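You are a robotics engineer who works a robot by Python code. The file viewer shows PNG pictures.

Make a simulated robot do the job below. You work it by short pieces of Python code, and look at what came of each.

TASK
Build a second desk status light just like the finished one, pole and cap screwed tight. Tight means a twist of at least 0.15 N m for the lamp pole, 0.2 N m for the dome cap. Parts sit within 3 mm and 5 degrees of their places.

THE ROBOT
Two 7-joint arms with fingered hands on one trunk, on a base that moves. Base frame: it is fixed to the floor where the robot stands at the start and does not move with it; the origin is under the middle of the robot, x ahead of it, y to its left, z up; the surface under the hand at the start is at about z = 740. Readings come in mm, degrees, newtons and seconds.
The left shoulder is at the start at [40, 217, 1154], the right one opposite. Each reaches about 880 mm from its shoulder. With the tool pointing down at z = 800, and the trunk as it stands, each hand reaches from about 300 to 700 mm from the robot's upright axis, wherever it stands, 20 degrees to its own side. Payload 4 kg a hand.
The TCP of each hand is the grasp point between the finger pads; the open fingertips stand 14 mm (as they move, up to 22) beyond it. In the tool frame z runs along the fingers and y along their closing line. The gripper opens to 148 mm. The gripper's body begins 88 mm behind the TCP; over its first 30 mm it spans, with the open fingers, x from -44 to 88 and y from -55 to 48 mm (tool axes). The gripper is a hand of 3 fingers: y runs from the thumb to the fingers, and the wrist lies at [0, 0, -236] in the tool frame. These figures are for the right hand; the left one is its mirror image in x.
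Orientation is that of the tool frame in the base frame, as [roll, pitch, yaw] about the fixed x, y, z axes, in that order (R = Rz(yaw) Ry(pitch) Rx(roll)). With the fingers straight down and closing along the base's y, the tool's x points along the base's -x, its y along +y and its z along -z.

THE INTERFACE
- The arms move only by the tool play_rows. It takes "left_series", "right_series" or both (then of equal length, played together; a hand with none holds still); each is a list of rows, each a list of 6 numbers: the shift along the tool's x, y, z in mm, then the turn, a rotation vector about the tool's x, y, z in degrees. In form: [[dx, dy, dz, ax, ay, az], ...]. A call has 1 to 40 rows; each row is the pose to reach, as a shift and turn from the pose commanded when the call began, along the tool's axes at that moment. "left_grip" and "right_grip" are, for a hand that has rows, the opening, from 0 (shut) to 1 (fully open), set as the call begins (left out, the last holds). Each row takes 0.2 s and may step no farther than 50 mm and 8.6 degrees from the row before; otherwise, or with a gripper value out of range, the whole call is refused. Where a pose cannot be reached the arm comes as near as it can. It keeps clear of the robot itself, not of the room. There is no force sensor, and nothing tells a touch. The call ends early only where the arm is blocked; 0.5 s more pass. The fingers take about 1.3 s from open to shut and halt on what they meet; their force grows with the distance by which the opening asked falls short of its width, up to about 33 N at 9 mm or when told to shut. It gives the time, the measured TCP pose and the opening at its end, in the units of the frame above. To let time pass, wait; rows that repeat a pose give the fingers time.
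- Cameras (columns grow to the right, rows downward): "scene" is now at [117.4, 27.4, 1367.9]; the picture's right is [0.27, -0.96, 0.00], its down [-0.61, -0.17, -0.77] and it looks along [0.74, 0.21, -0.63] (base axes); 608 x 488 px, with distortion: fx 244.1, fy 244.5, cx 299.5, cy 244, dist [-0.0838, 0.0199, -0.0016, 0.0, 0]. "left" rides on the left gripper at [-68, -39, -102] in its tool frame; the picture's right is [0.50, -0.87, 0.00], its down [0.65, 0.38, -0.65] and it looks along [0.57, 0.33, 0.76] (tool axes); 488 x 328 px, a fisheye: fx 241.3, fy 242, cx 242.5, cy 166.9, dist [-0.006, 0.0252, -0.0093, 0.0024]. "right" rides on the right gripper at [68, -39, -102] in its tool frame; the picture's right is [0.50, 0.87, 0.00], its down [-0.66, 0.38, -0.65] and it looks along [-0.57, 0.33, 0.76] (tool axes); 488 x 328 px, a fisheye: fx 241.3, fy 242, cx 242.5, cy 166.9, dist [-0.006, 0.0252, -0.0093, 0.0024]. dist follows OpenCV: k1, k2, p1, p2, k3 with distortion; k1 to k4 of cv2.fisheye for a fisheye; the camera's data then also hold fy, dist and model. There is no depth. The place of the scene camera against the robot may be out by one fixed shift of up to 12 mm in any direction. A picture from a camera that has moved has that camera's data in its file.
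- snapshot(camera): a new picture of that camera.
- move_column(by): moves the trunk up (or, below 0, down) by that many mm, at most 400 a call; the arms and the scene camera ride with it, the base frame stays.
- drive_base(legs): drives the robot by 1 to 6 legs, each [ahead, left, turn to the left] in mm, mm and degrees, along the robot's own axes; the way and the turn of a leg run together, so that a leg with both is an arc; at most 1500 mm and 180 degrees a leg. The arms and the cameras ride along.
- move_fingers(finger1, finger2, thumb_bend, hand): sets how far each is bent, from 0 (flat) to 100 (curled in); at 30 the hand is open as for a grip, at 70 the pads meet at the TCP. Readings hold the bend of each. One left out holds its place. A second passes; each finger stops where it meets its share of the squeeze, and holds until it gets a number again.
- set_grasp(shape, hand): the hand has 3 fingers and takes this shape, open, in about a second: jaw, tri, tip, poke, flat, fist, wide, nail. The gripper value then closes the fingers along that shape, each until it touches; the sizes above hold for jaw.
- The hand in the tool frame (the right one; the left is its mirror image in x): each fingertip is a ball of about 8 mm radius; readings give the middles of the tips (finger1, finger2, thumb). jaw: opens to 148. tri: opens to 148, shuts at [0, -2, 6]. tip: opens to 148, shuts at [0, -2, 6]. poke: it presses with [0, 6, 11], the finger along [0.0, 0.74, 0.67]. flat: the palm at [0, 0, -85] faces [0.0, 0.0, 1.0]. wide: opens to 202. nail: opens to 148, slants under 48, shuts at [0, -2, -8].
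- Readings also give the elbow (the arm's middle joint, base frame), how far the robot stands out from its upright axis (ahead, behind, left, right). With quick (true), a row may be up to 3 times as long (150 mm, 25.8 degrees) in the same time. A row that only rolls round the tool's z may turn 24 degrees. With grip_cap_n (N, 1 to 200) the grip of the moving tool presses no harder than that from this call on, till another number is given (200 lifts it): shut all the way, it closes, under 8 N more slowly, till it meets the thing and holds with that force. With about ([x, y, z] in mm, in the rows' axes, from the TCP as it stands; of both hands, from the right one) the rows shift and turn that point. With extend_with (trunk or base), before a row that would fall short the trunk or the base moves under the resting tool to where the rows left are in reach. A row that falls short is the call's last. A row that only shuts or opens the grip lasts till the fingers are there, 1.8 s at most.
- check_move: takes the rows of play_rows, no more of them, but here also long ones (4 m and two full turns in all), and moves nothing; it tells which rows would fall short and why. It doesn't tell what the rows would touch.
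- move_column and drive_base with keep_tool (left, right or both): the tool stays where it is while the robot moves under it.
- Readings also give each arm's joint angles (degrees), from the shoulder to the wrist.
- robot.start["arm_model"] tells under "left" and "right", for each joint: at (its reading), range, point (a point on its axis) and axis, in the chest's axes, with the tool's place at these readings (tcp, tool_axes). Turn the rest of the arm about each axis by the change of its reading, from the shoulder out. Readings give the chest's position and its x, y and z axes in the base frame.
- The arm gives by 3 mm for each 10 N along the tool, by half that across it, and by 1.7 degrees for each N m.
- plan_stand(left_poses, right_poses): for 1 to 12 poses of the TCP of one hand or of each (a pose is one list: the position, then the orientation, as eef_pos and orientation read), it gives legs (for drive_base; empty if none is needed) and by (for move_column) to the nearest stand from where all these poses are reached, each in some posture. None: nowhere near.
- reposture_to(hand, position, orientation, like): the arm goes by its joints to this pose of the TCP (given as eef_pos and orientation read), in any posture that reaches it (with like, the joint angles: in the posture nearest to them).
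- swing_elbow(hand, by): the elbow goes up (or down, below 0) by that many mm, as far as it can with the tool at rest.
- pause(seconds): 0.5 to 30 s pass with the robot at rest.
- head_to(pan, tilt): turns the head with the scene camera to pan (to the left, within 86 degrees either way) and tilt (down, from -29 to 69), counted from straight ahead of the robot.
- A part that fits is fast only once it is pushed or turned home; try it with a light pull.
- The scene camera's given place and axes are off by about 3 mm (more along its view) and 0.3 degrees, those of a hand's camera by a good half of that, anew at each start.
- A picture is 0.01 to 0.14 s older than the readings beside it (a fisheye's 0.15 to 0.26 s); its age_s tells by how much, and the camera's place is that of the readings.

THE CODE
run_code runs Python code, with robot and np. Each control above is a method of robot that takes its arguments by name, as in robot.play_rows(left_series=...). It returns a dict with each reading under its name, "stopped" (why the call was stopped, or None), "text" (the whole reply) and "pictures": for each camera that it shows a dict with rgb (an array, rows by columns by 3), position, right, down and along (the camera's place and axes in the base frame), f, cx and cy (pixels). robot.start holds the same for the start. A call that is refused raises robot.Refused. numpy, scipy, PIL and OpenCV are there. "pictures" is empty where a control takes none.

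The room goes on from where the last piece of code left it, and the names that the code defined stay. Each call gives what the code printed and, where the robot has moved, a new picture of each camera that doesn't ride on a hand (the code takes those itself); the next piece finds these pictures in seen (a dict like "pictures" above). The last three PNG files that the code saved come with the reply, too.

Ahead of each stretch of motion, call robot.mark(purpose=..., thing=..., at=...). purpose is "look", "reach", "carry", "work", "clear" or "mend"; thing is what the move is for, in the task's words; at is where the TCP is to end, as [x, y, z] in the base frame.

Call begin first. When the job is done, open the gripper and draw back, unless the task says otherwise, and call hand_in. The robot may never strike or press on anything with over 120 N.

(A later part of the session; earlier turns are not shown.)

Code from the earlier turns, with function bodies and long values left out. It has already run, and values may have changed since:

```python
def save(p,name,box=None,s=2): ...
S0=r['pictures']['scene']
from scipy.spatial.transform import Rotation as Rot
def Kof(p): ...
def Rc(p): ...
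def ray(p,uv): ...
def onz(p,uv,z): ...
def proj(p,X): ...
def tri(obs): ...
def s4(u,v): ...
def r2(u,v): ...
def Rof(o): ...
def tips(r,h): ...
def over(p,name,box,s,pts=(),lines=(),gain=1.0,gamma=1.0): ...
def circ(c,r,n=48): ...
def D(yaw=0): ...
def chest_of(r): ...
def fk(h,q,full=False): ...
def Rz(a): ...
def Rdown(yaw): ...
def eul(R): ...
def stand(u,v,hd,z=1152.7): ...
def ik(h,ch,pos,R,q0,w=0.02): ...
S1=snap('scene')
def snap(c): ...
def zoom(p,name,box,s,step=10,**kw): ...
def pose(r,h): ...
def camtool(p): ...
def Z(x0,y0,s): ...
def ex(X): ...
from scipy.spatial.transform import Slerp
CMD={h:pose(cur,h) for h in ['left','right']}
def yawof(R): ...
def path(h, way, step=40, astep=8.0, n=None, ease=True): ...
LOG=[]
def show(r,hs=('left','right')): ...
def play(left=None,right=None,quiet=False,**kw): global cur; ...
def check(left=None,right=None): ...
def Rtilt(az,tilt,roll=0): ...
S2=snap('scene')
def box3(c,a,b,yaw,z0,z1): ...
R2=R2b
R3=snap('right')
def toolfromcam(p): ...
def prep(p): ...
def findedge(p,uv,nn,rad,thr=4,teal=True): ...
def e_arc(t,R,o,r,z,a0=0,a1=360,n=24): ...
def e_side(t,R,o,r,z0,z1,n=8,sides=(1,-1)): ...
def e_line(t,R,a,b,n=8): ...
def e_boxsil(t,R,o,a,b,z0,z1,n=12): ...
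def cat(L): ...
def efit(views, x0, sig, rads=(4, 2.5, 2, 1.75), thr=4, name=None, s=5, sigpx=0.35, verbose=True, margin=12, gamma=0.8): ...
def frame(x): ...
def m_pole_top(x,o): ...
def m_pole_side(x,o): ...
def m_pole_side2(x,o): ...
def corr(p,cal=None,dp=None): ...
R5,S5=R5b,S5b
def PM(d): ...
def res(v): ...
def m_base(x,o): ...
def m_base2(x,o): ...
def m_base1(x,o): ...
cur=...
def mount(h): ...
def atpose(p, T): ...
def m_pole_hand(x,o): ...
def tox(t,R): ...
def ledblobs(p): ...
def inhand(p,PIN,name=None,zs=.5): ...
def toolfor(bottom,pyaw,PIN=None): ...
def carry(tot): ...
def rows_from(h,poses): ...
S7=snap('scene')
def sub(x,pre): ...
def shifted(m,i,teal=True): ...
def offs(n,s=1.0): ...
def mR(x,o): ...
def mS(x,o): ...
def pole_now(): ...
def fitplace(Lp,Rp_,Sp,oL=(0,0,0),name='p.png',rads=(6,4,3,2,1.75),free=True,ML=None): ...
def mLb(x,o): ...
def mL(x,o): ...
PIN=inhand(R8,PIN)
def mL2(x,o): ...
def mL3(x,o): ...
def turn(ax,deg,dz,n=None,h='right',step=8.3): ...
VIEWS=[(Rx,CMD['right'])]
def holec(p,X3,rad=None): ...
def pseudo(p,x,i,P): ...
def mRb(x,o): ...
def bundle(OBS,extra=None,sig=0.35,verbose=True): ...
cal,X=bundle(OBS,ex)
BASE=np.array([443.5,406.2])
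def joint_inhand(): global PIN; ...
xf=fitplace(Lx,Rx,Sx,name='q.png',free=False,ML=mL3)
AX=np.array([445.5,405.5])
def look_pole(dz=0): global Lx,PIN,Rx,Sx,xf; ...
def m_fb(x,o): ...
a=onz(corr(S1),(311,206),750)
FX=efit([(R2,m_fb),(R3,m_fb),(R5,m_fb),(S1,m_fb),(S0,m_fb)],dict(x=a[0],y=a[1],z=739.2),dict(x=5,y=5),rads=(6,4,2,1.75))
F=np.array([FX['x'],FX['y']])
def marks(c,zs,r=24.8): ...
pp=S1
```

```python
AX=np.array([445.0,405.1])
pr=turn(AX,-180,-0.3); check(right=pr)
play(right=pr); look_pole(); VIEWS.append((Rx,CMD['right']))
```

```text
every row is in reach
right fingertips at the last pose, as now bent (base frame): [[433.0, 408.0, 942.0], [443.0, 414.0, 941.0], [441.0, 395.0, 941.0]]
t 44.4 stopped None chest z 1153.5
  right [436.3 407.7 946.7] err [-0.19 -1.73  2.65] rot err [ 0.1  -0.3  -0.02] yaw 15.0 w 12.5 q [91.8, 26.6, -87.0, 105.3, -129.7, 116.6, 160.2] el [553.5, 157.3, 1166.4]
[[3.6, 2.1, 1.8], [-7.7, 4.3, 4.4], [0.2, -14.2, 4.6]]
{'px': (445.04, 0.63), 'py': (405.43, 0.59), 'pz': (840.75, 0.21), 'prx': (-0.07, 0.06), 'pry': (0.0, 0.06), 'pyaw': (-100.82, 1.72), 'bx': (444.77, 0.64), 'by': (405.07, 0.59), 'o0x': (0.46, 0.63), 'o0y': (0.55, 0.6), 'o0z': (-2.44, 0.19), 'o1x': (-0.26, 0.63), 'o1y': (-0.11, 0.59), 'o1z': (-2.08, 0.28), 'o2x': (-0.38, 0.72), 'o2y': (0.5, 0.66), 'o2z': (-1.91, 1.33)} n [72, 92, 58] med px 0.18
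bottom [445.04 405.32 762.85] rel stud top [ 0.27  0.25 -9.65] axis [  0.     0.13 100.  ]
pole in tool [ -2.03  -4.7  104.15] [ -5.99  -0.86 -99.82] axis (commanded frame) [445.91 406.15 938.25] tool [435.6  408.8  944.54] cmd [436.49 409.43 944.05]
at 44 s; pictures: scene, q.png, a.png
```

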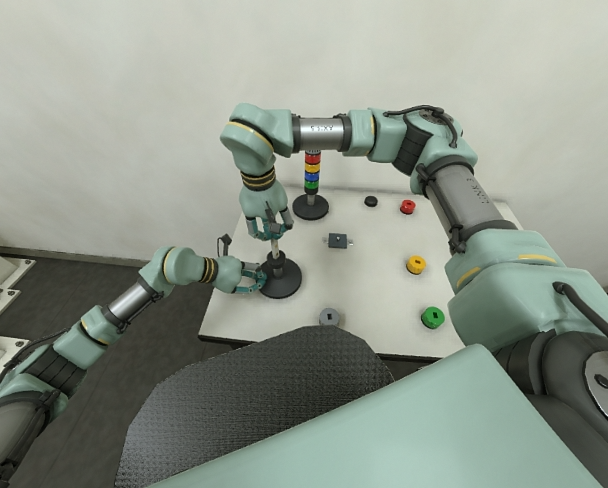

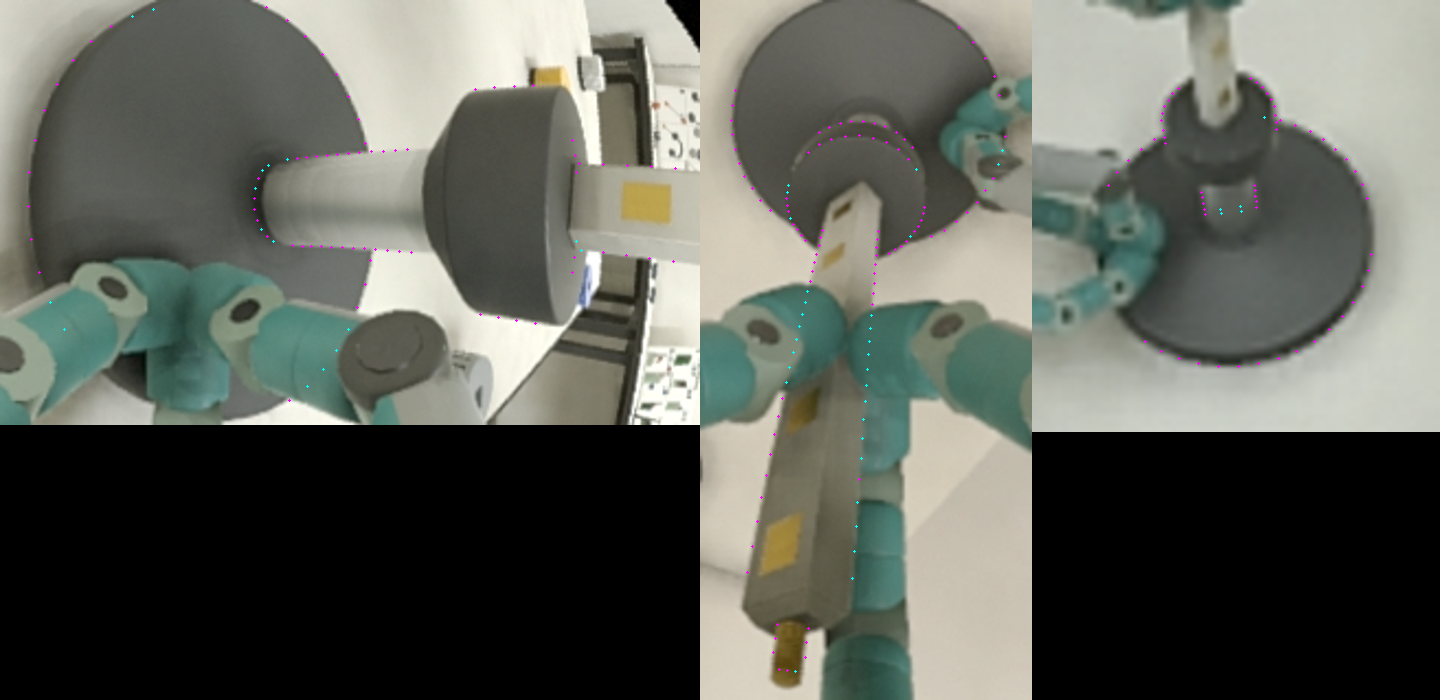

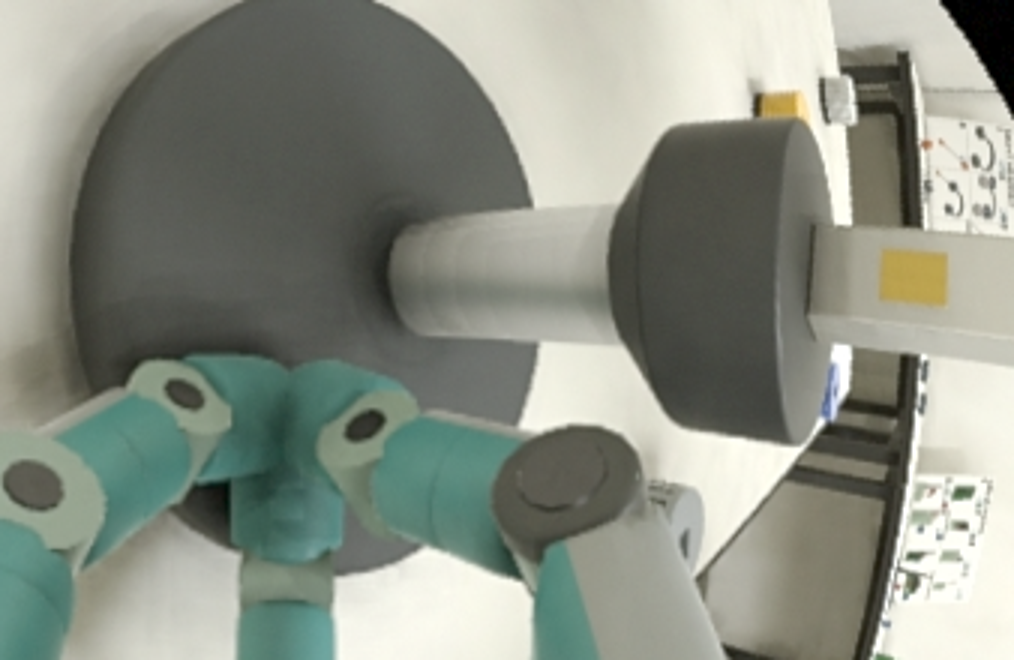

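```python
def e_boxall(t,R,o,a,b,z0,z1,n=6):
    oc=R.T@(o-t); C=np.array([[a/2,b/2],[a/2,-b/2],[-a/2,-b/2],[-a/2,b/2]]); far=np.linalg.norm(C-oc[:2],axis=1).argmax()
    return cat([e_line(t,R,[*C[k],z0],[*C[k],z1],n) for k in range(4) if k!=far])
def e_led(t,R,o,i,w,hh,a):
    s=np.sign((R.T@(o-t))[0]); z=16.3+32*i; x=s*a/2
    return cat([e_line(t,R,[x,-w/2,z-hh/2+1],[x,-w/2,z+hh/2-1],4),e_line(t,R,[x,w/2,z-hh/2+1],[x,w/2,z+hh/2-1],4),e_line(t,R,[x,-w/2+1,z-hh/2],[x,w/2-1,z-hh/2],4),e_line(t,R,[x,-w/2+1,z+hh/2],[x,w/2-1,z+hh/2],4)])
def mLp(x,o):
    t,R=frame(sub(x,'b')); tp=t+[0,0,x['H']]; Rp=Rz(x['yaw'])
    return cat([e_arc(t,R,o,67.2,0,-70,25,14),e_arc(t,R,o,67.2,14,100,160,8),e_arc(t,R,o,67.2,14,200,260,8),
        e_side(tp,Rp,o,12.37,-74,-36,8),e_arc(tp,Rp,o,12.07,-77.9,-65,65,10),e_side(tp,Rp,o,24.8,-16,-3,4),e_boxall(tp,Rp,o,x['a'],x['b'],4,26),e_led(tp,Rp,o,0,x['w'],x['hh'],x['a'])])
x0=dict(bx=444.8,by=405.1,bz=738.55,H=105.2,yaw=-103,a=10.2,b=14.7,w=8,hh=9,o0x=.4,o0y=.5,o0z=-2.3)
xl=efit([(Lx,shifted(mLp,0))],x0,dict(H=1,yaw=4,a=.5,b=.5,w=2,hh=2,o0x=2,o0y=2,o0z=2),name='q.png',rads=(4,3,2,1.75),thr=2.5)
```

```text
{'H': (104.92, 0.14), 'yaw': (-101.01, 1.27), 'a': (10.02, 0.43), 'b': (14.63, 0.19), 'w': (8.12, 0.27), 'hh': (9.93, 0.12), 'o0x': (0.19, 0.04), 'o0y': (0.61, 0.09), 'o0z': (-2.42, 0.14)} n [89] med px 0.17
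at 44 s; pictures: q.png
```

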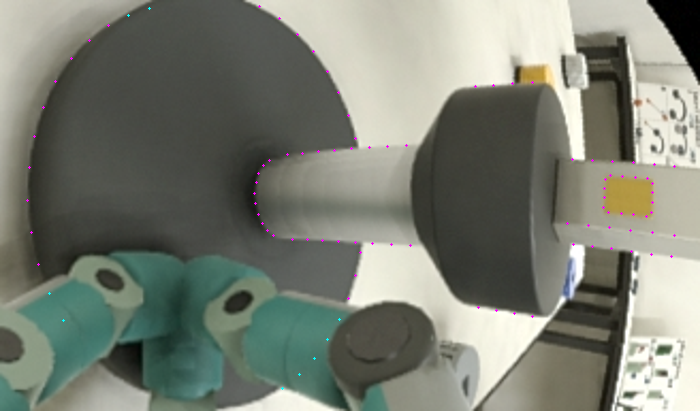

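```python
AX=np.array([445.4,405.4]); HH=104.9; PYAW=-101.0
def grip_pose(yaw,z,k=0,off=2.5):
    R=Rdown(yaw); d=Rz(120*k)@np.array([0,1.,0]); return (np.r_[AX,z]+off*(R@d),R)
def wind(target,deg,lead=2,step=23.):
    # first settle on the axis (fingers opening), then roll by deg to the target
    t0,R0_=CMD['right']; t1,R1_=target; Rs=Rz(-deg)@R1_; sl=Slerp([0,1],Rot.from_matrix([R0_,Rs])); out=[]
    for k in np.arange(1,lead+1)/lead: out.append((t0+(t1-t0)*k,sl(k).as_matrix()))
    n=int(np.ceil(abs(deg)/step))+1; w=np.ones(n); w[0]=w[-1]=.5
    for k in np.cumsum(w)/w.sum(): out.append((t1,Rz(deg*k)@Rs))
    return out
def play_split(poses,h='right',**kw):
    # rotation vectors grow touchy near a full turn: keep each call under 300 degrees unless it is a pure roll
    return play(**{h:poses},**kw)
tg=grip_pose(349,944.5)
pr=wind(tg,334,lead=3)
rows=np.array(rows_from('right',pr)); print(rows.round(1))
check(right=pr[:3])
```

```text
[[  -2.9   -1.3    0.    -0.2    1.1   -0. ]
 [  -5.8   -2.6    0.1   -0.4    2.2   -0. ]
 [  -8.7   -4.     0.1   -0.6    3.3   -0. ]
 [  -8.7   -4.     0.1   -0.9    3.2  -11.1]
 [  -8.7   -4.     0.1   -1.6    3.   -33.4]
 [  -8.7   -4.     0.1   -2.2    2.7  -55.7]
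 [  -8.7   -4.     0.1   -2.8    2.3  -77.9]
 [  -8.7   -4.     0.1   -3.3    1.9 -100.2]
 [  -8.7   -4.     0.1   -3.9    1.3 -122.4]
 [  -8.7   -4.     0.1   -4.4    0.5 -144.7]
 [  -8.7   -4.     0.1   -4.9   -0.4 -166.9]
 [  -8.7   -4.     0.1   -5.3   -1.5 -189.2]
 [  -8.7   -4.     0.1   -5.7   -2.9 -211.4]
 [  -8.7   -4.     0.1   -6.1   -4.7 -233.7]
 [  -8.7   -4.     0.1   -6.2   -7.1 -255.9]
 [  -8.7   -4.     0.1   -6.2  -10.7 -278. ]
 [  -8.7   -4.     0.1   -5.7  -16.7 -300. ]
 [  -8.7   -4.     0.1   -4.   -29.2 -321.4]
 [  -8.7   -4.     0.1   -1.7  -42.9 -331. ]]
every row is in reach
right fingertips at the last pose, as now bent (base frame): [[443.0, 408.0, 943.0], [453.0, 412.0, 941.0], [450.0, 393.0, 941.0]]
at 44 s; pictures: scene
```

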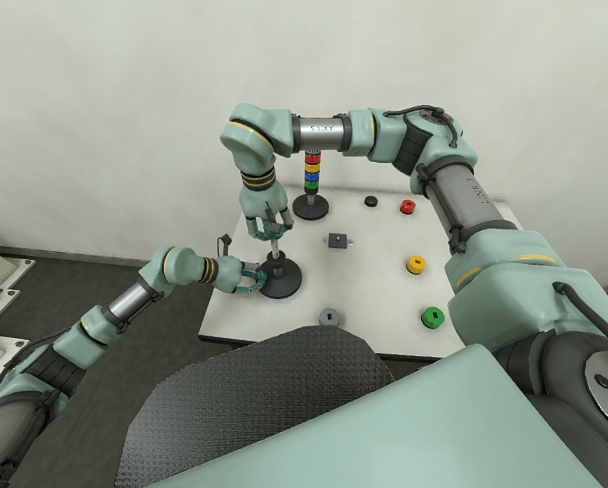

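```python
def roll(deg,dz=0,step=23.):
    t,R=CMD['right']; n=int(np.ceil(abs(deg)/step))+1; w=np.ones(n)
    if n>2: w[0]=w[-1]=.5
    return [(t+[0,0,dz*k],Rz(deg*k)@R) for k in np.cumsum(w)/w.sum()]
robot.mark(purpose='work',thing='lamp pole',at=list(map(float,tg[0])))
play(right=[CMD['right']]+pr[:3],right_grip=0.28,quiet=True)
p2=roll(334); check(right=p2)
play(right=p2)
Rx=snap('right'); over(corr(Rx),'a.png',None,2); print(cur['right_fingertips'])
```

```text
every row is in reach
right fingertips at the last pose, as now bent (base frame): [[425.0, 425.0, 939.0], [472.0, 416.0, 939.0], [441.0, 379.0, 939.0]]
t 50.3 stopped None chest z 1153.4
  right [446.9 406.5 945.7] err [ 1.02 -1.35  1.2 ] rot err [ 0.  -0.   0.1] yaw -10.9 w 41.8 q [110.8, 25.0, -114.6, 102.6, -99.1, 84.9, -167.0] el [538.6, 152.9, 1262.6]
[[24.4, 14.3, 6.3], [-24.0, 13.1, 6.0], [0.0, -28.7, 6.2]]
at 50 s; pictures: scene, a.png
```

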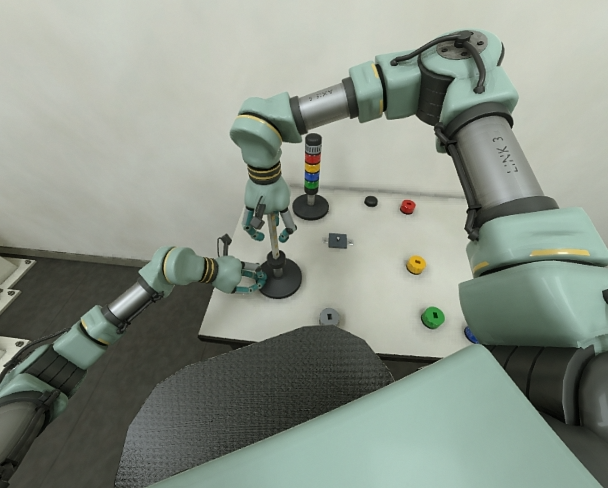

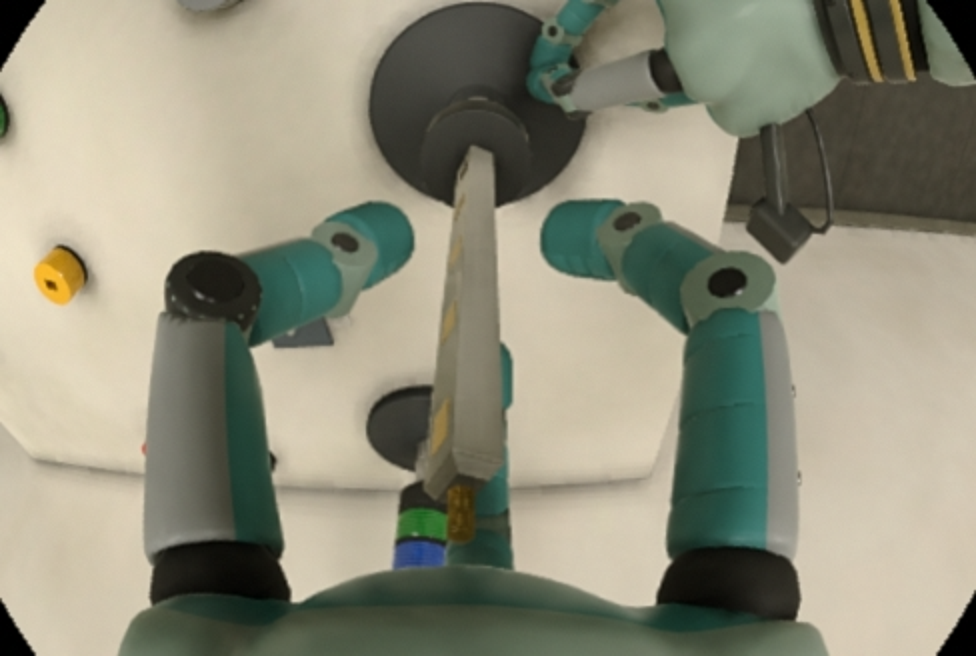

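```python
play(right=[CMD['right']],right_grip=0.054); print(cur['right_fingertips'])
Rx=snap('right'); over(corr(Rx),'a.png',None,2)
def look_left(H,yaw,name='q.png'):
    global HH,PYAW,Lx
    Lx=snap('left')
    x0=dict(bx=444.8,by=405.1,bz=738.55,H=H,yaw=yaw,a=10.1,b=14.65,w=8.1,hh=9.95,o0x=.2,o0y=.6,o0z=-2.4)
    x=efit([(Lx,shifted(mLp,0))],x0,dict(H=1.5,yaw=8,o0x=2,o0y=2,o0z=2),name=name,rads=(5,4,3,2,1.75),thr=2.5); HH=x['H'];PYAW=x['yaw']; LV.append((Lx,x)); return x
LV=[]
look_left(HH,PYAW)
```

```text
t 51.9 stopped None chest z 1152.8
  right [447.6 405.8 943.9] err [ 1.72 -2.05 -0.6 ] rot err [-0.14 -0.18  0.1 ] yaw -10.9 w 13.8 q [110.7, 24.9, -114.6, 102.5, -99.2, 85.0, -166.9] el [537.9, 155.3, 1263.4]
[[3.0, 7.5, 1.5], [-8.5, 6.4, 5.2], [0.2, -12.4, 5.0]]
{'H': (104.97, 0.15), 'yaw': (-98.44, 0.63), 'o0x': (0.26, 0.04), 'o0y': (0.67, 0.09), 'o0z': (-2.39, 0.15)} n [89] med px 0.19
at 52 s; pictures: scene, a.png, q.png
```

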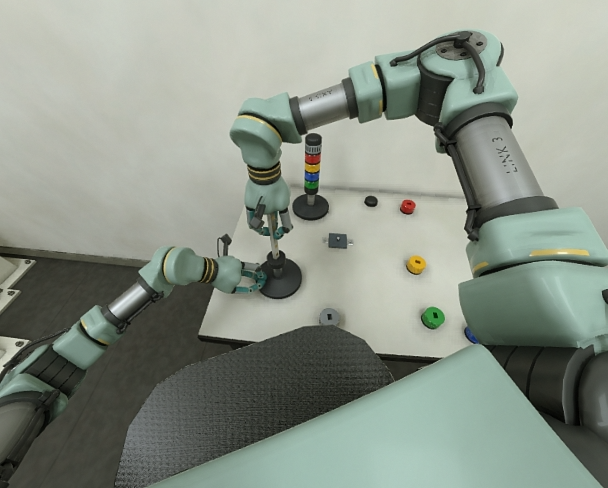

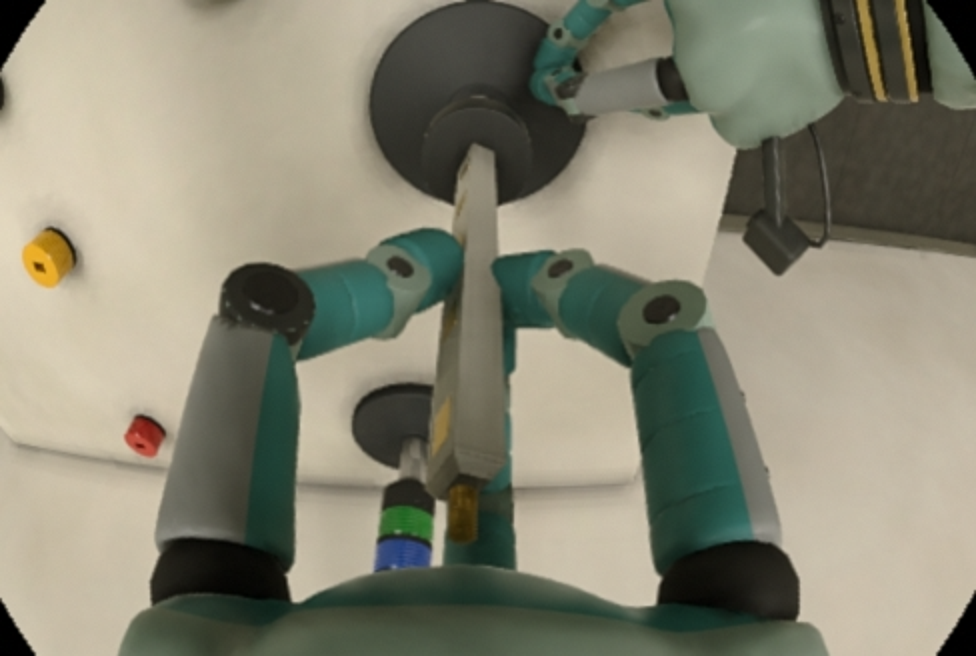

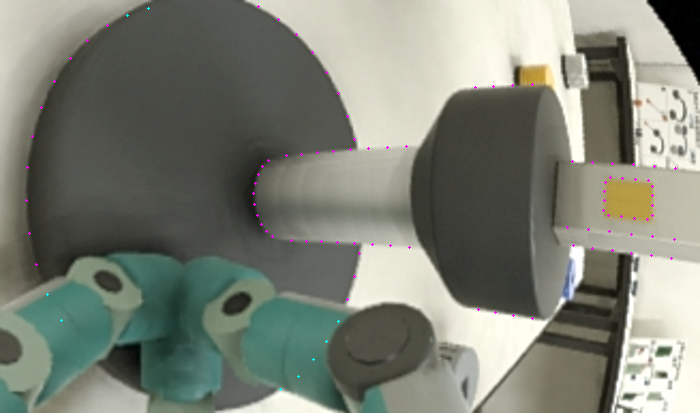

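```python
def screw(deg,down,about=(0,0,0),step=20.,quiet=False,**kw):
    global cur
    n=int(np.ceil(abs(deg)/step))+1; w=np.ones(n)
    if n>2: w[0]=w[-1]=.5
    ks=np.cumsum(w)/w.sum(); rows=[[0.,0.,float(down*k),0.,0.,float(deg*k)] for k in ks]
    a={'about':list(map(float,about))} if np.any(about) else {}
    r=robot.play_rows(right_series=rows,**a,**kw); cur=r
    t,R=CMD['right']; ab=np.array(about,float); R2_=R@Rz(deg); CMD['right']=(t+R@ab+R@[0,0,down]-R2_@ab,R2_)
    LOG.append(({k:v for k,v in r.items() if k!='pictures'},dict(CMD)))
    extra=[l for l in r['text'].split('\n') if not any(l.startswith(k) for k in r.keys())]
    if extra: print(extra)
    if not quiet: show(r,['right']); print(r['right_fingertips'])
screw(330,1.5,about=(0,-2.3,0))
look_left(HH-1.4,PYAW-328); Rx=snap('right'); over(corr(Rx),'a.png',None,2)
```

```text
t 56.0 stopped None chest z 1152.1
  right [448.6 406.9 944.5] err [ 3.91 -0.87  1.5 ] rot err [0.32 0.   0.4 ] yaw 19.4 w 13.6 q [92.2, 28.2, -87.6, 102.5, -125.0, 113.3, 153.5] el [555.8, 148.0, 1168.2]
[[7.8, 4.0, 3.8], [-7.0, 2.4, 3.0], [0.2, -12.4, 5.0]]
{'H': (103.33, 0.15), 'yaw': (-398.94, 0.55), 'o0x': (-1.2, 0.05), 'o0y': (2.54, 0.1), 'o0z': (-2.4, 0.15)} n [89] med px 0.23
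at 56 s; pictures: scene, q.png, a.png
```

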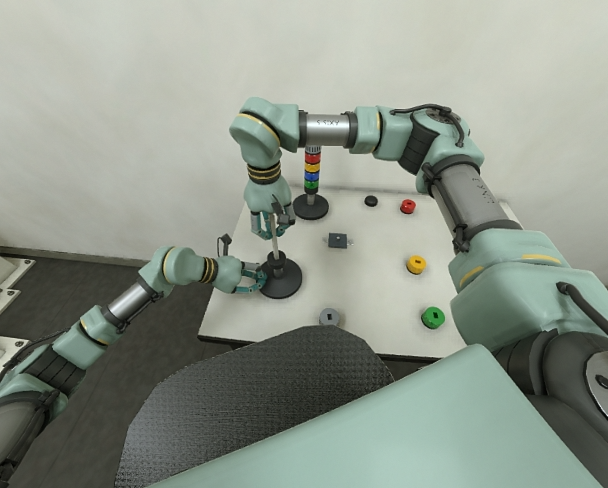

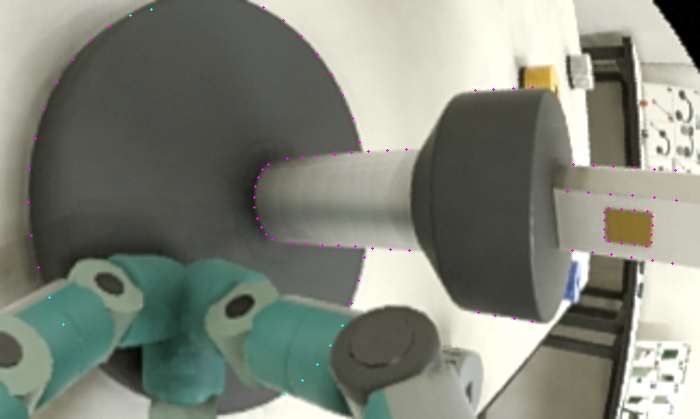

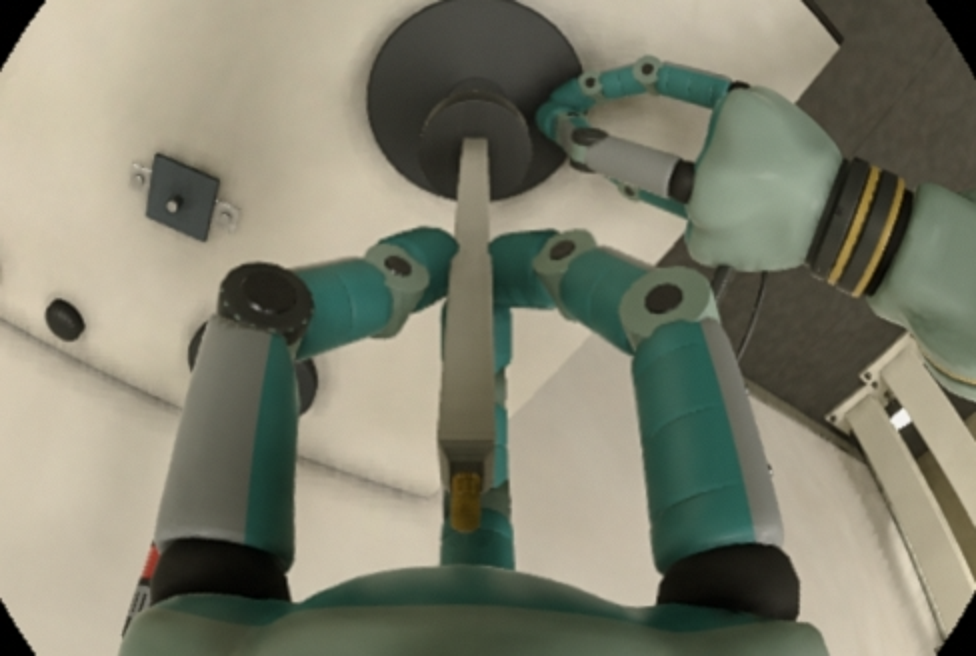

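```python
def mRv(x,o):
    t,R=frame(sub(x,'b')); return cat([e_arc(t,R,o,67.2,14,-140,-80,10),e_arc(t,R,o,67.2,14,80,140,10),e_arc(t,R,o,67.2,0,-65,65,14),m_pole_hand(dict(x=x['bx'],y=x['by'],z=x['bz']+x['H'],yaw=x['yaw']),o)])
def look_right(bxy=None,name='r.png'):
    # the upright pole seen from the right hand: where its axis lies in the tool frame
    b=BASE if bxy is None else bxy
    x=efit([(Rx,shifted(mRv,0))],dict(bx=b[0],by=b[1],bz=738.55,H=HH,yaw=PYAW,o0x=0,o0y=0,o0z=-1),dict(o0x=3,o0y=3,o0z=2,yaw=2),name=name,rads=(7,5,3,2,1.75),thr=3)
    t,R=toolfromcam(Rx); o=np.array([x['o0x'],x['o0y'],x['o0z']]); a=R.T@(np.r_[b,t[2]+o[2]-5]-t-o)
    print('axis in tool',a,'base by this picture',b-o[:2],'axis in commanded frame',CMD['right'][0]+CMD['right'][1]@a); return a,b-o[:2]
a,b=look_right(np.array([446.2,403.2]))
Sx=snap('scene')
def mSb(x,o):
    t,R=frame(x); return cat([e_arc(t,R,o,67.2,0,-45,75,20),e_arc(t,R,o,67.2,14,95,160,14),e_arc(t,R,o,67.2,14,210,240,6)])
for p in (S2,S7,Sx): efit([(p,mSb)],dict(x=445,y=404,z=739.2),dict(x=4,y=4),rads=(3,2,1.75))
```

```text
{'yaw': (-406.81, 0.82), 'o0x': (2.1, 0.14), 'o0y': (1.31, 0.14), 'o0z': (-3.1, 0.43)} n [86] med px 0.22
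axis in tool [ 3.7  -4.73  4.98] base by this picture [444.1  401.89] axis in commanded frame [442.73 402.09 938.02]
{'x': (444.05, 0.27), 'y': (406.33, 0.27)} n [40] med px 0.1
{'x': (444.09, 0.27), 'y': (406.3, 0.29)} n [39] med px 0.1
{'x': (446.0, 0.27), 'y': (403.15, 0.28)} n [37] med px 0.08
at 56 s; pictures: r.png
```

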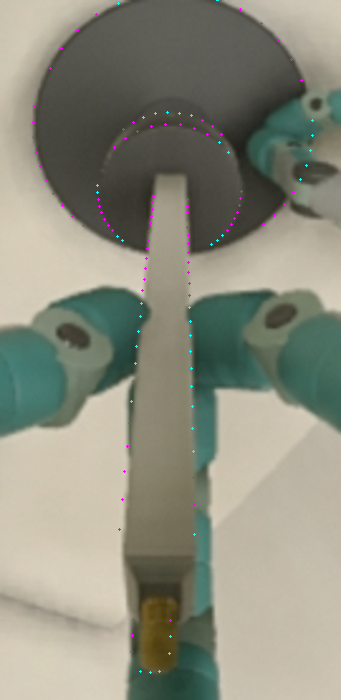

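```python
AX=np.array([447.3,402.5]); AB=np.array([4.2,-2.8,0])
# the mast's long side points at the camera: its wide-face normal lies at tool yaw + 120 (mod 180)
PY=-402.0
gy=(PY-120)%180+180
if gy>352: gy-=180
print('grip yaw',gy)
def grip2(yaw,z): R=Rdown(yaw); return (np.r_[AX,z]-R@AB,R)
for k,off in enumerate([0,60,120]): print(k,(PY-120+off)%180+180)
```

```text
grip yaw 198.0
0 198.0
1 258.0
2 318.0
at 56 s; pictures: none, as the robot has not moved
```

```python
AB=np.array([0,4.0,0]); tg=grip2(318,942.)
t,R=CMD['right']
play(right=[(t,R),(t+(tg[0]-t)*.3,R),(tg[0],R)],right_grip=0.28)
play(right=roll(318-yawof(R)))
play(right=[CMD['right']],right_grip=0.0,grip_cap_n=14); print(cur['right_fingertips'])
Rx=snap('right'); over(corr(Rx),'a.png',None,2); x=look_left(HH,PYAW)
```

```text
t 58.0 stopped None chest z 1151.8
  right [446.5 397.5 942.5] err [ 1.88 -2.03  0.5 ] rot err [0.16 0.16 0.3 ] yaw 19.3 w 43.3 q [91.9, 29.4, -87.4, 104.3, -125.0, 113.5, 154.1] el [558.6, 143.0, 1165.7]
t 61.2 stopped None chest z 1151.8
  right [446.  397.3 942.5] err [ 1.38 -2.23  0.5 ] rot err [ 0.01 -0.14  0.1 ] yaw -41.9 w 43.3 q [110.3, 26.3, -113.8, 104.5, -100.4, 85.5, -135.0] el [542.5, 144.6, 1260.5]
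t 63.4 stopped None chest z 1151.8
  right [444.7 398.3 943.2] err [ 0.08 -1.23  1.2 ] rot err [ 0.07 -0.07 -0.1 ] yaw -42.1 w 10.1 q [110.2, 26.3, -113.8, 104.6, -100.4, 85.5, -134.8] el [542.5, 144.6, 1260.5]
[[13.5, 5.9, 5.4], [-8.1, 4.1, 5.0], [0.0, -10.0, 4.7]]
{'H': (103.5, 0.15), 'yaw': (-400.34, 0.55), 'o0x': (-0.9, 0.04), 'o0y': (3.71, 0.1), 'o0z': (-2.32, 0.15)} n [91] med px 0.22
at 63 s; pictures: scene, a.png, q.png
```

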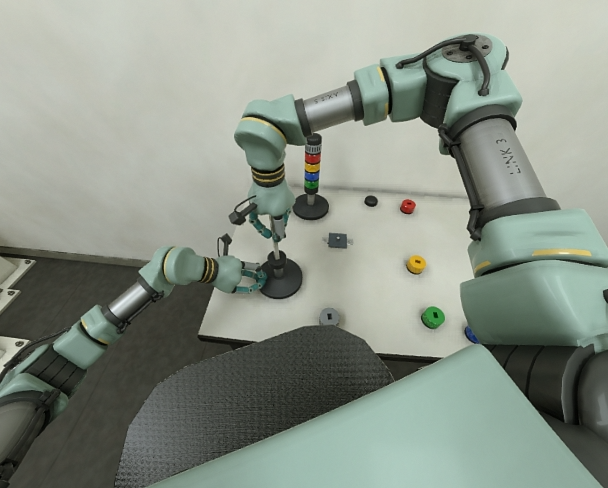

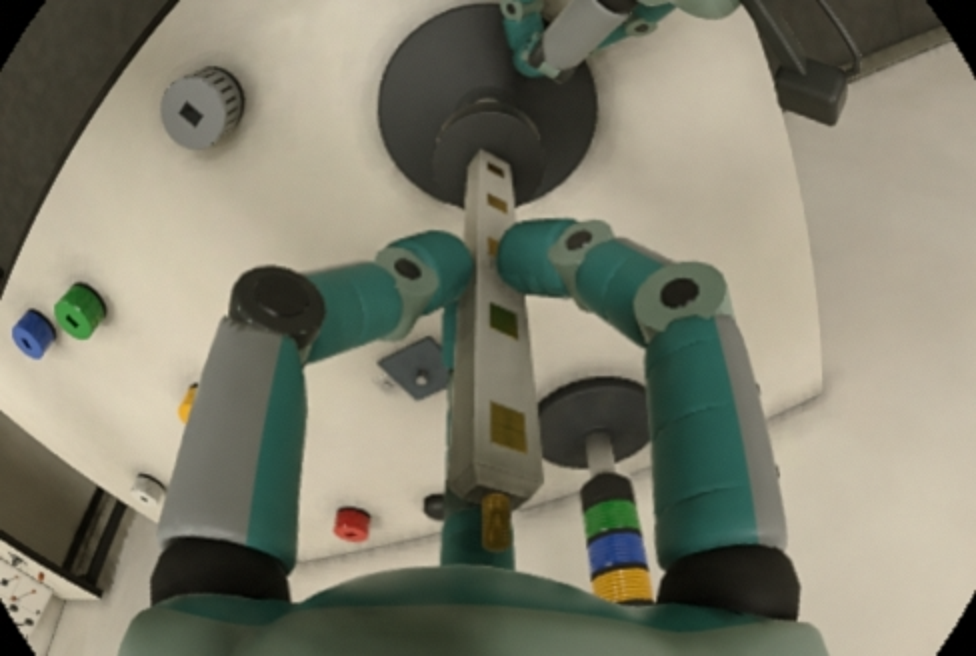

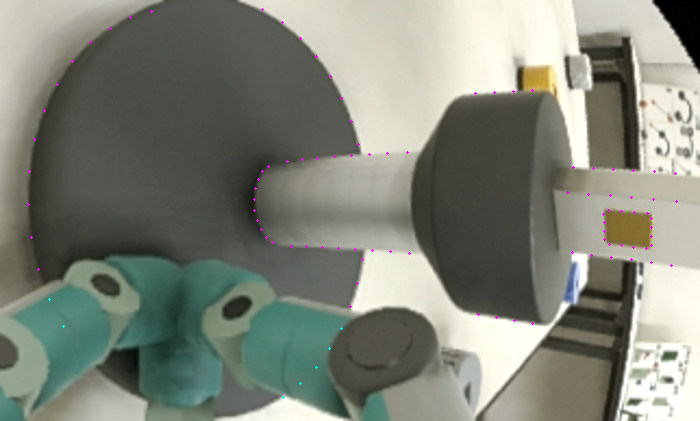

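```python
a,b=look_right(np.array([446.,403.]))
ab=(np.array([2.7,3.8,0])+np.r_[a[:2],0])/2; print(ab)
screw(295,1.5,about=ab,step=17)
look_left(HH-1.6,PYAW-290); Rx=snap('right'); over(corr(Rx),'a.png',None,2)
```

```text
{'yaw': (-402.34, 3.31), 'o0x': (3.16, 0.16), 'o0y': (1.23, 0.06), 'o0z': (-2.3, 0.42)} n [84] med px 0.25
axis in tool [2.51 3.02 5.  ] base by this picture [442.84 401.77] axis in commanded frame [444.78 403.45 937.  ]
[2.61 3.41 0.  ]
t 67.8 stopped None chest z 1155.2
  right [448.9 398.  941.5] err [ 0.2  -3.68  1.  ] rot err [-0.04  0.09 -0.1 ] yaw 22.9 w 9.3 q [91.8, 29.4, -88.3, 103.6, -124.7, 112.4, 150.3] el [559.0, 143.9, 1167.9]
[[13.5, 5.9, 5.4], [-8.1, 4.1, 5.0], [0.4, -8.8, 4.2]]
{'H': (102.48, 0.15), 'yaw': (-690.97, 0.55), 'o0x': (-0.84, 0.04), 'o0y': (3.58, 0.1), 'o0z': (-2.31, 0.15)} n [87] med px 0.21
at 68 s; pictures: scene, r.png, q.png, a.png
```

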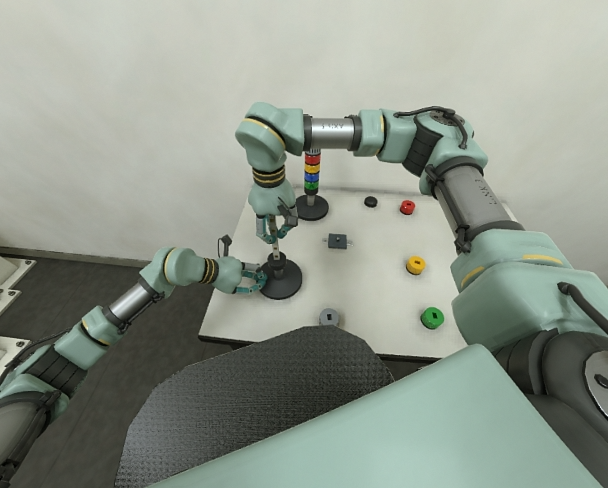

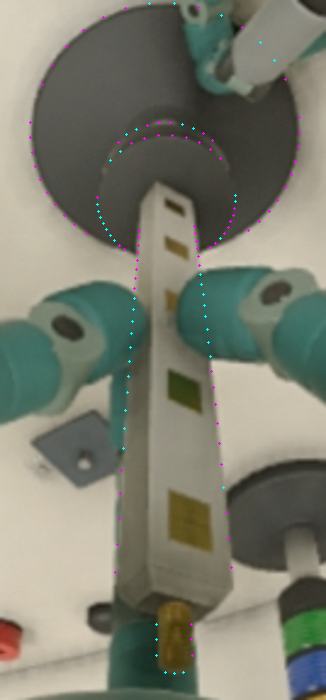

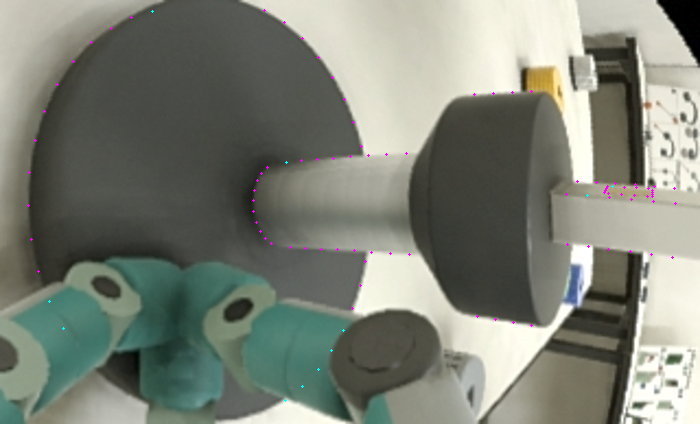

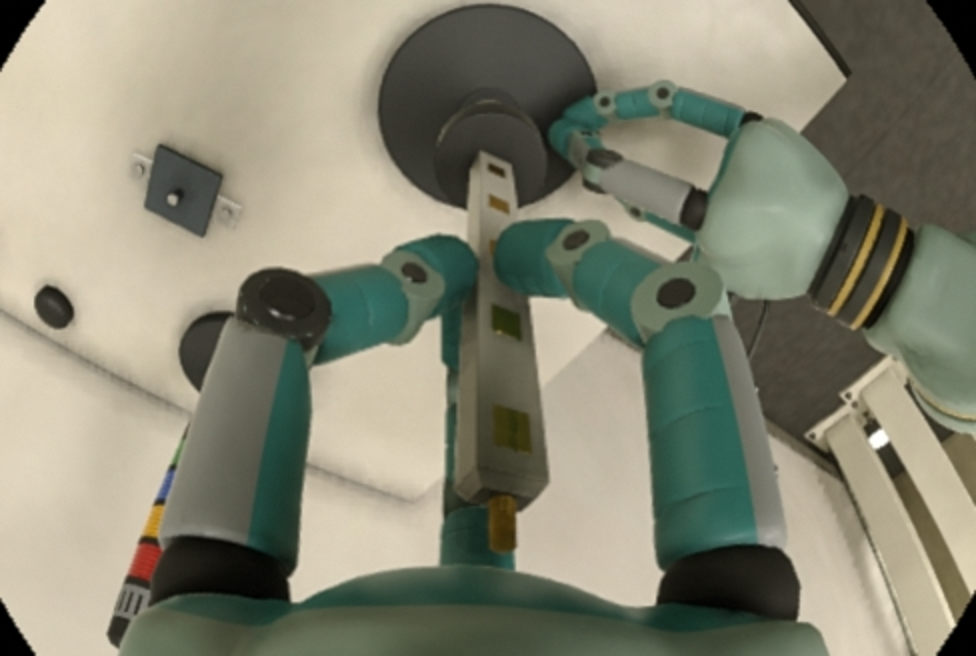

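```python
a,b=look_right(np.array([446.,403.]))
def regrip(yaw,ab,z,cap):
    global AB
    AB=np.array(ab,float); tg=grip2(yaw,z); t,R=CMD['right']
    play(right=[(t,R),(t+(tg[0]-t)*.3,R),(tg[0],R)],right_grip=0.28,quiet=True)
    play(right=roll((yaw-yawof(R))%360))
    play(right=[CMD['right']],right_grip=0.0,grip_cap_n=cap); print(cur['right_fingertips'])
AX=np.array([445.2,402.8])
regrip(329,(-3.5,-2,0),940.5,14)
Rx=snap('right'); a,b=look_right(np.array([446.,403.])); over(corr(Rx),'a.png',None,2)
```

```text
{'yaw': (-692.24, 1.64), 'o0x': (2.03, 0.09), 'o0y': (0.29, 0.14), 'o0z': (-2.95, 0.4)} n [90] med px 0.24
axis in tool [2.91 3.85 5.01] base by this picture [443.97 402.71] axis in commanded frame [444.52 404.09 935.49]
t 73.8 stopped None chest z 1155.2
  right [443.6 404.5 942.2] err [ 0.37 -1.82  1.7 ] rot err [0.05 0.09 0.  ] yaw -31.0 w 42.2 q [110.0, 25.0, -114.5, 103.3, -99.7, 84.4, -145.6] el [536.3, 152.2, 1261.3]
t 76.7 stopped None chest z 1156.6
  right [442.7 404.3 941.5] err [-0.53 -2.02  1.  ] rot err [0.02 0.22 0.  ] yaw -31.0 w 7.7 q [110.0, 25.0, -114.5, 103.4, -99.7, 84.3, -145.5] el [536.3, 152.2, 1261.3]
[[8.3, 3.7, 5.7], [-11.7, 6.9, 4.4], [-0.7, -10.9, 5.9]]
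{'yaw': (-691.1, 1.86), 'o0x': (0.93, 0.11), 'o0y': (0.43, 0.05), 'o0z': (-3.54, 0.12)} n [89] med px 0.18
axis in tool [-4.26 -1.41  4.99] base by this picture [445.07 402.57] axis in commanded frame [446.16 402.91 935.51]
at 77 s; pictures: scene, r.png, a.png
```

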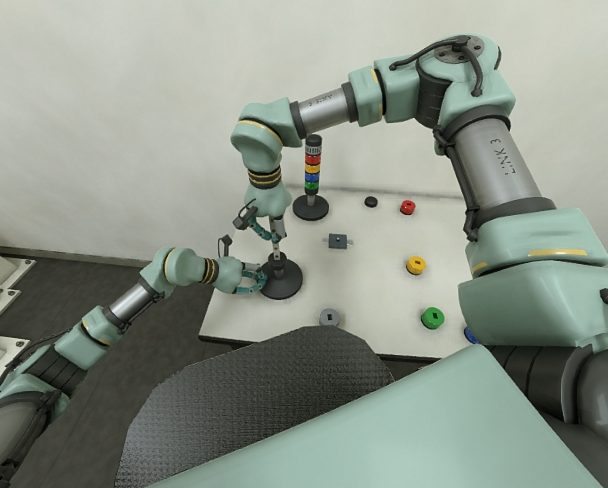

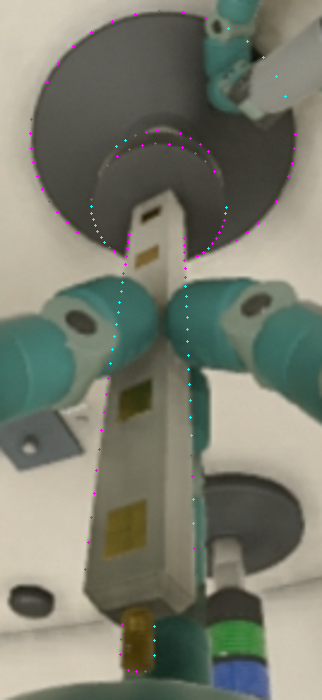

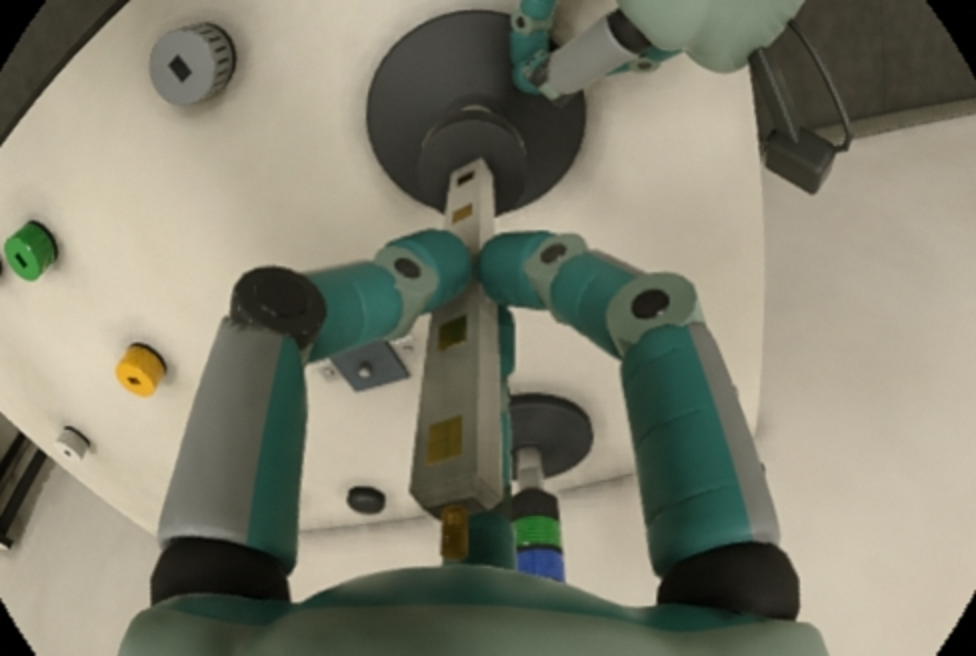

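```python
ab=np.array([-4,-1.7,0])
screw(220,0.9,about=ab,step=17)
look_left(HH-.9,PYAW-218); Rx=snap('right'); over(corr(Rx),'a.png',None,2)
```

```text
t 80.0 stopped None chest z 1155.5
  right [445.9 395.6 940.8] err [ 0.42 -2.86  1.2 ] rot err [-0.03  0.41 -0.2 ] yaw 108.8 w 6.8 q [98.7, 29.5, -98.2, 104.7, -114.9, 101.4, 69.7] el [559.6, 136.2, 1203.7]
[[6.0, 3.1, 5.3], [-11.7, 6.9, 4.4], [-0.7, -10.9, 5.9]]
{'H': (101.65, 0.16), 'yaw': (-903.86, 0.37), 'o0x': (-0.88, 0.04), 'o0y': (3.7, 0.1), 'o0z': (-2.19, 0.16)} n [87] med px 0.16
at 80 s; pictures: scene, q.png, a.png
```

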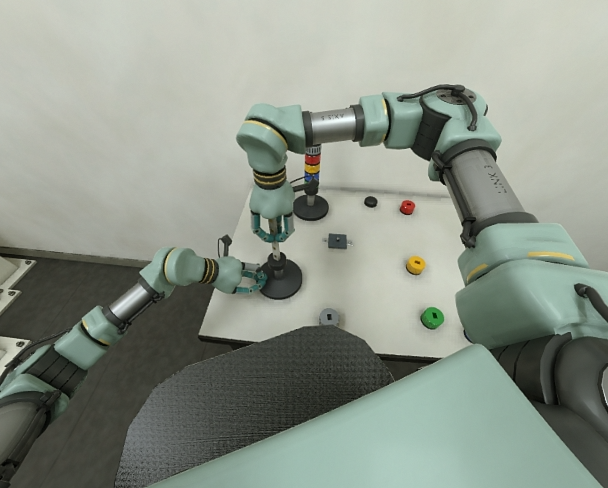

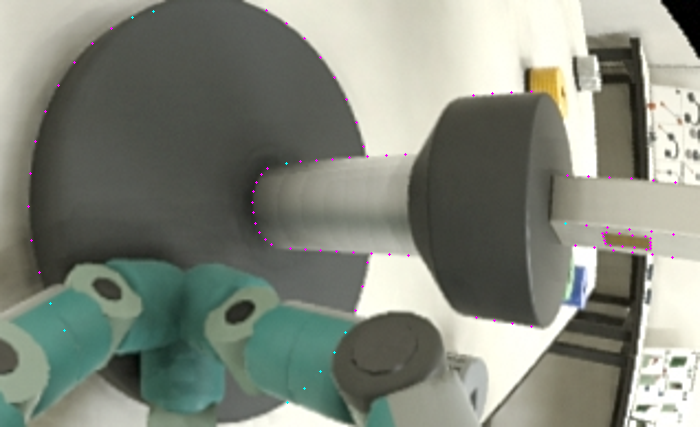

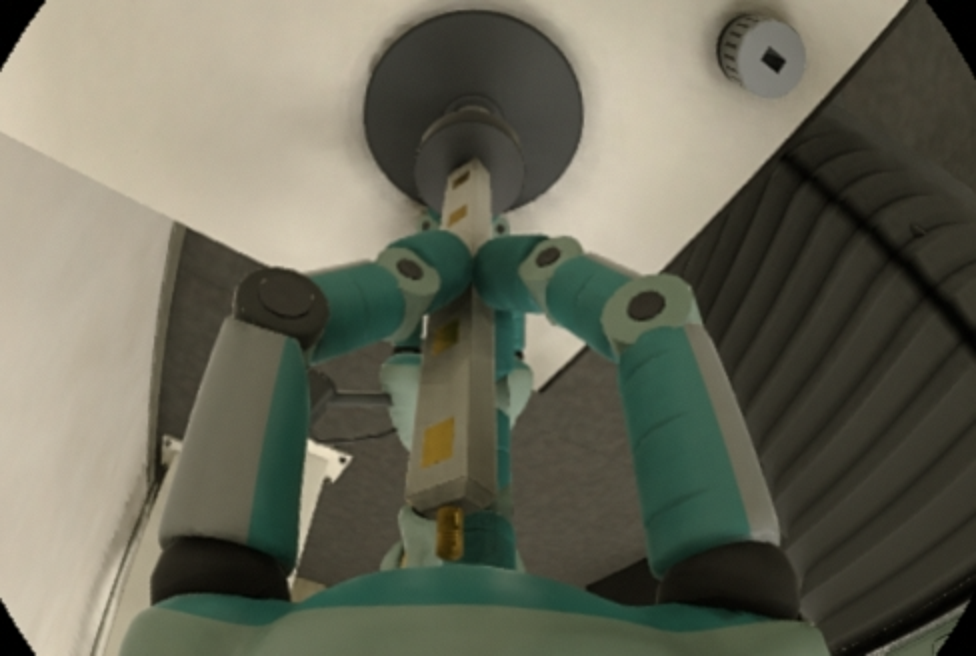

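```python
screw(98,0.4,about=ab,step=14)
look_left(HH-.4,PYAW-97); Rx=snap('right'); over(corr(Rx),'a.png',None,2); zoom(Lx,'b.png',(255,55,345,130),10,gamma=.5)
```

```text
t 82.0 stopped None chest z 1155.1
  right [440.3 402.5 939.1] err [-1.23 -1.21 -0.1 ] rot err [-0.04  0.2  -0.1 ] yaw 10.9 w 7.2 q [90.6, 28.4, -86.9, 104.1, -126.3, 113.9, 163.1] el [557.8, 146.2, 1163.7]
[[6.0, 3.1, 5.3], [-10.9, 5.9, 5.1], [-0.7, -10.9, 5.9]]
{'H': (101.29, 0.17), 'yaw': (-1005.55, 0.72), 'o0x': (-0.44, 0.04), 'o0y': (2.8, 0.11), 'o0z': (-2.06, 0.17)} n [89] med px 0.24
at 82 s; pictures: scene, q.png, a.png, b.png
```

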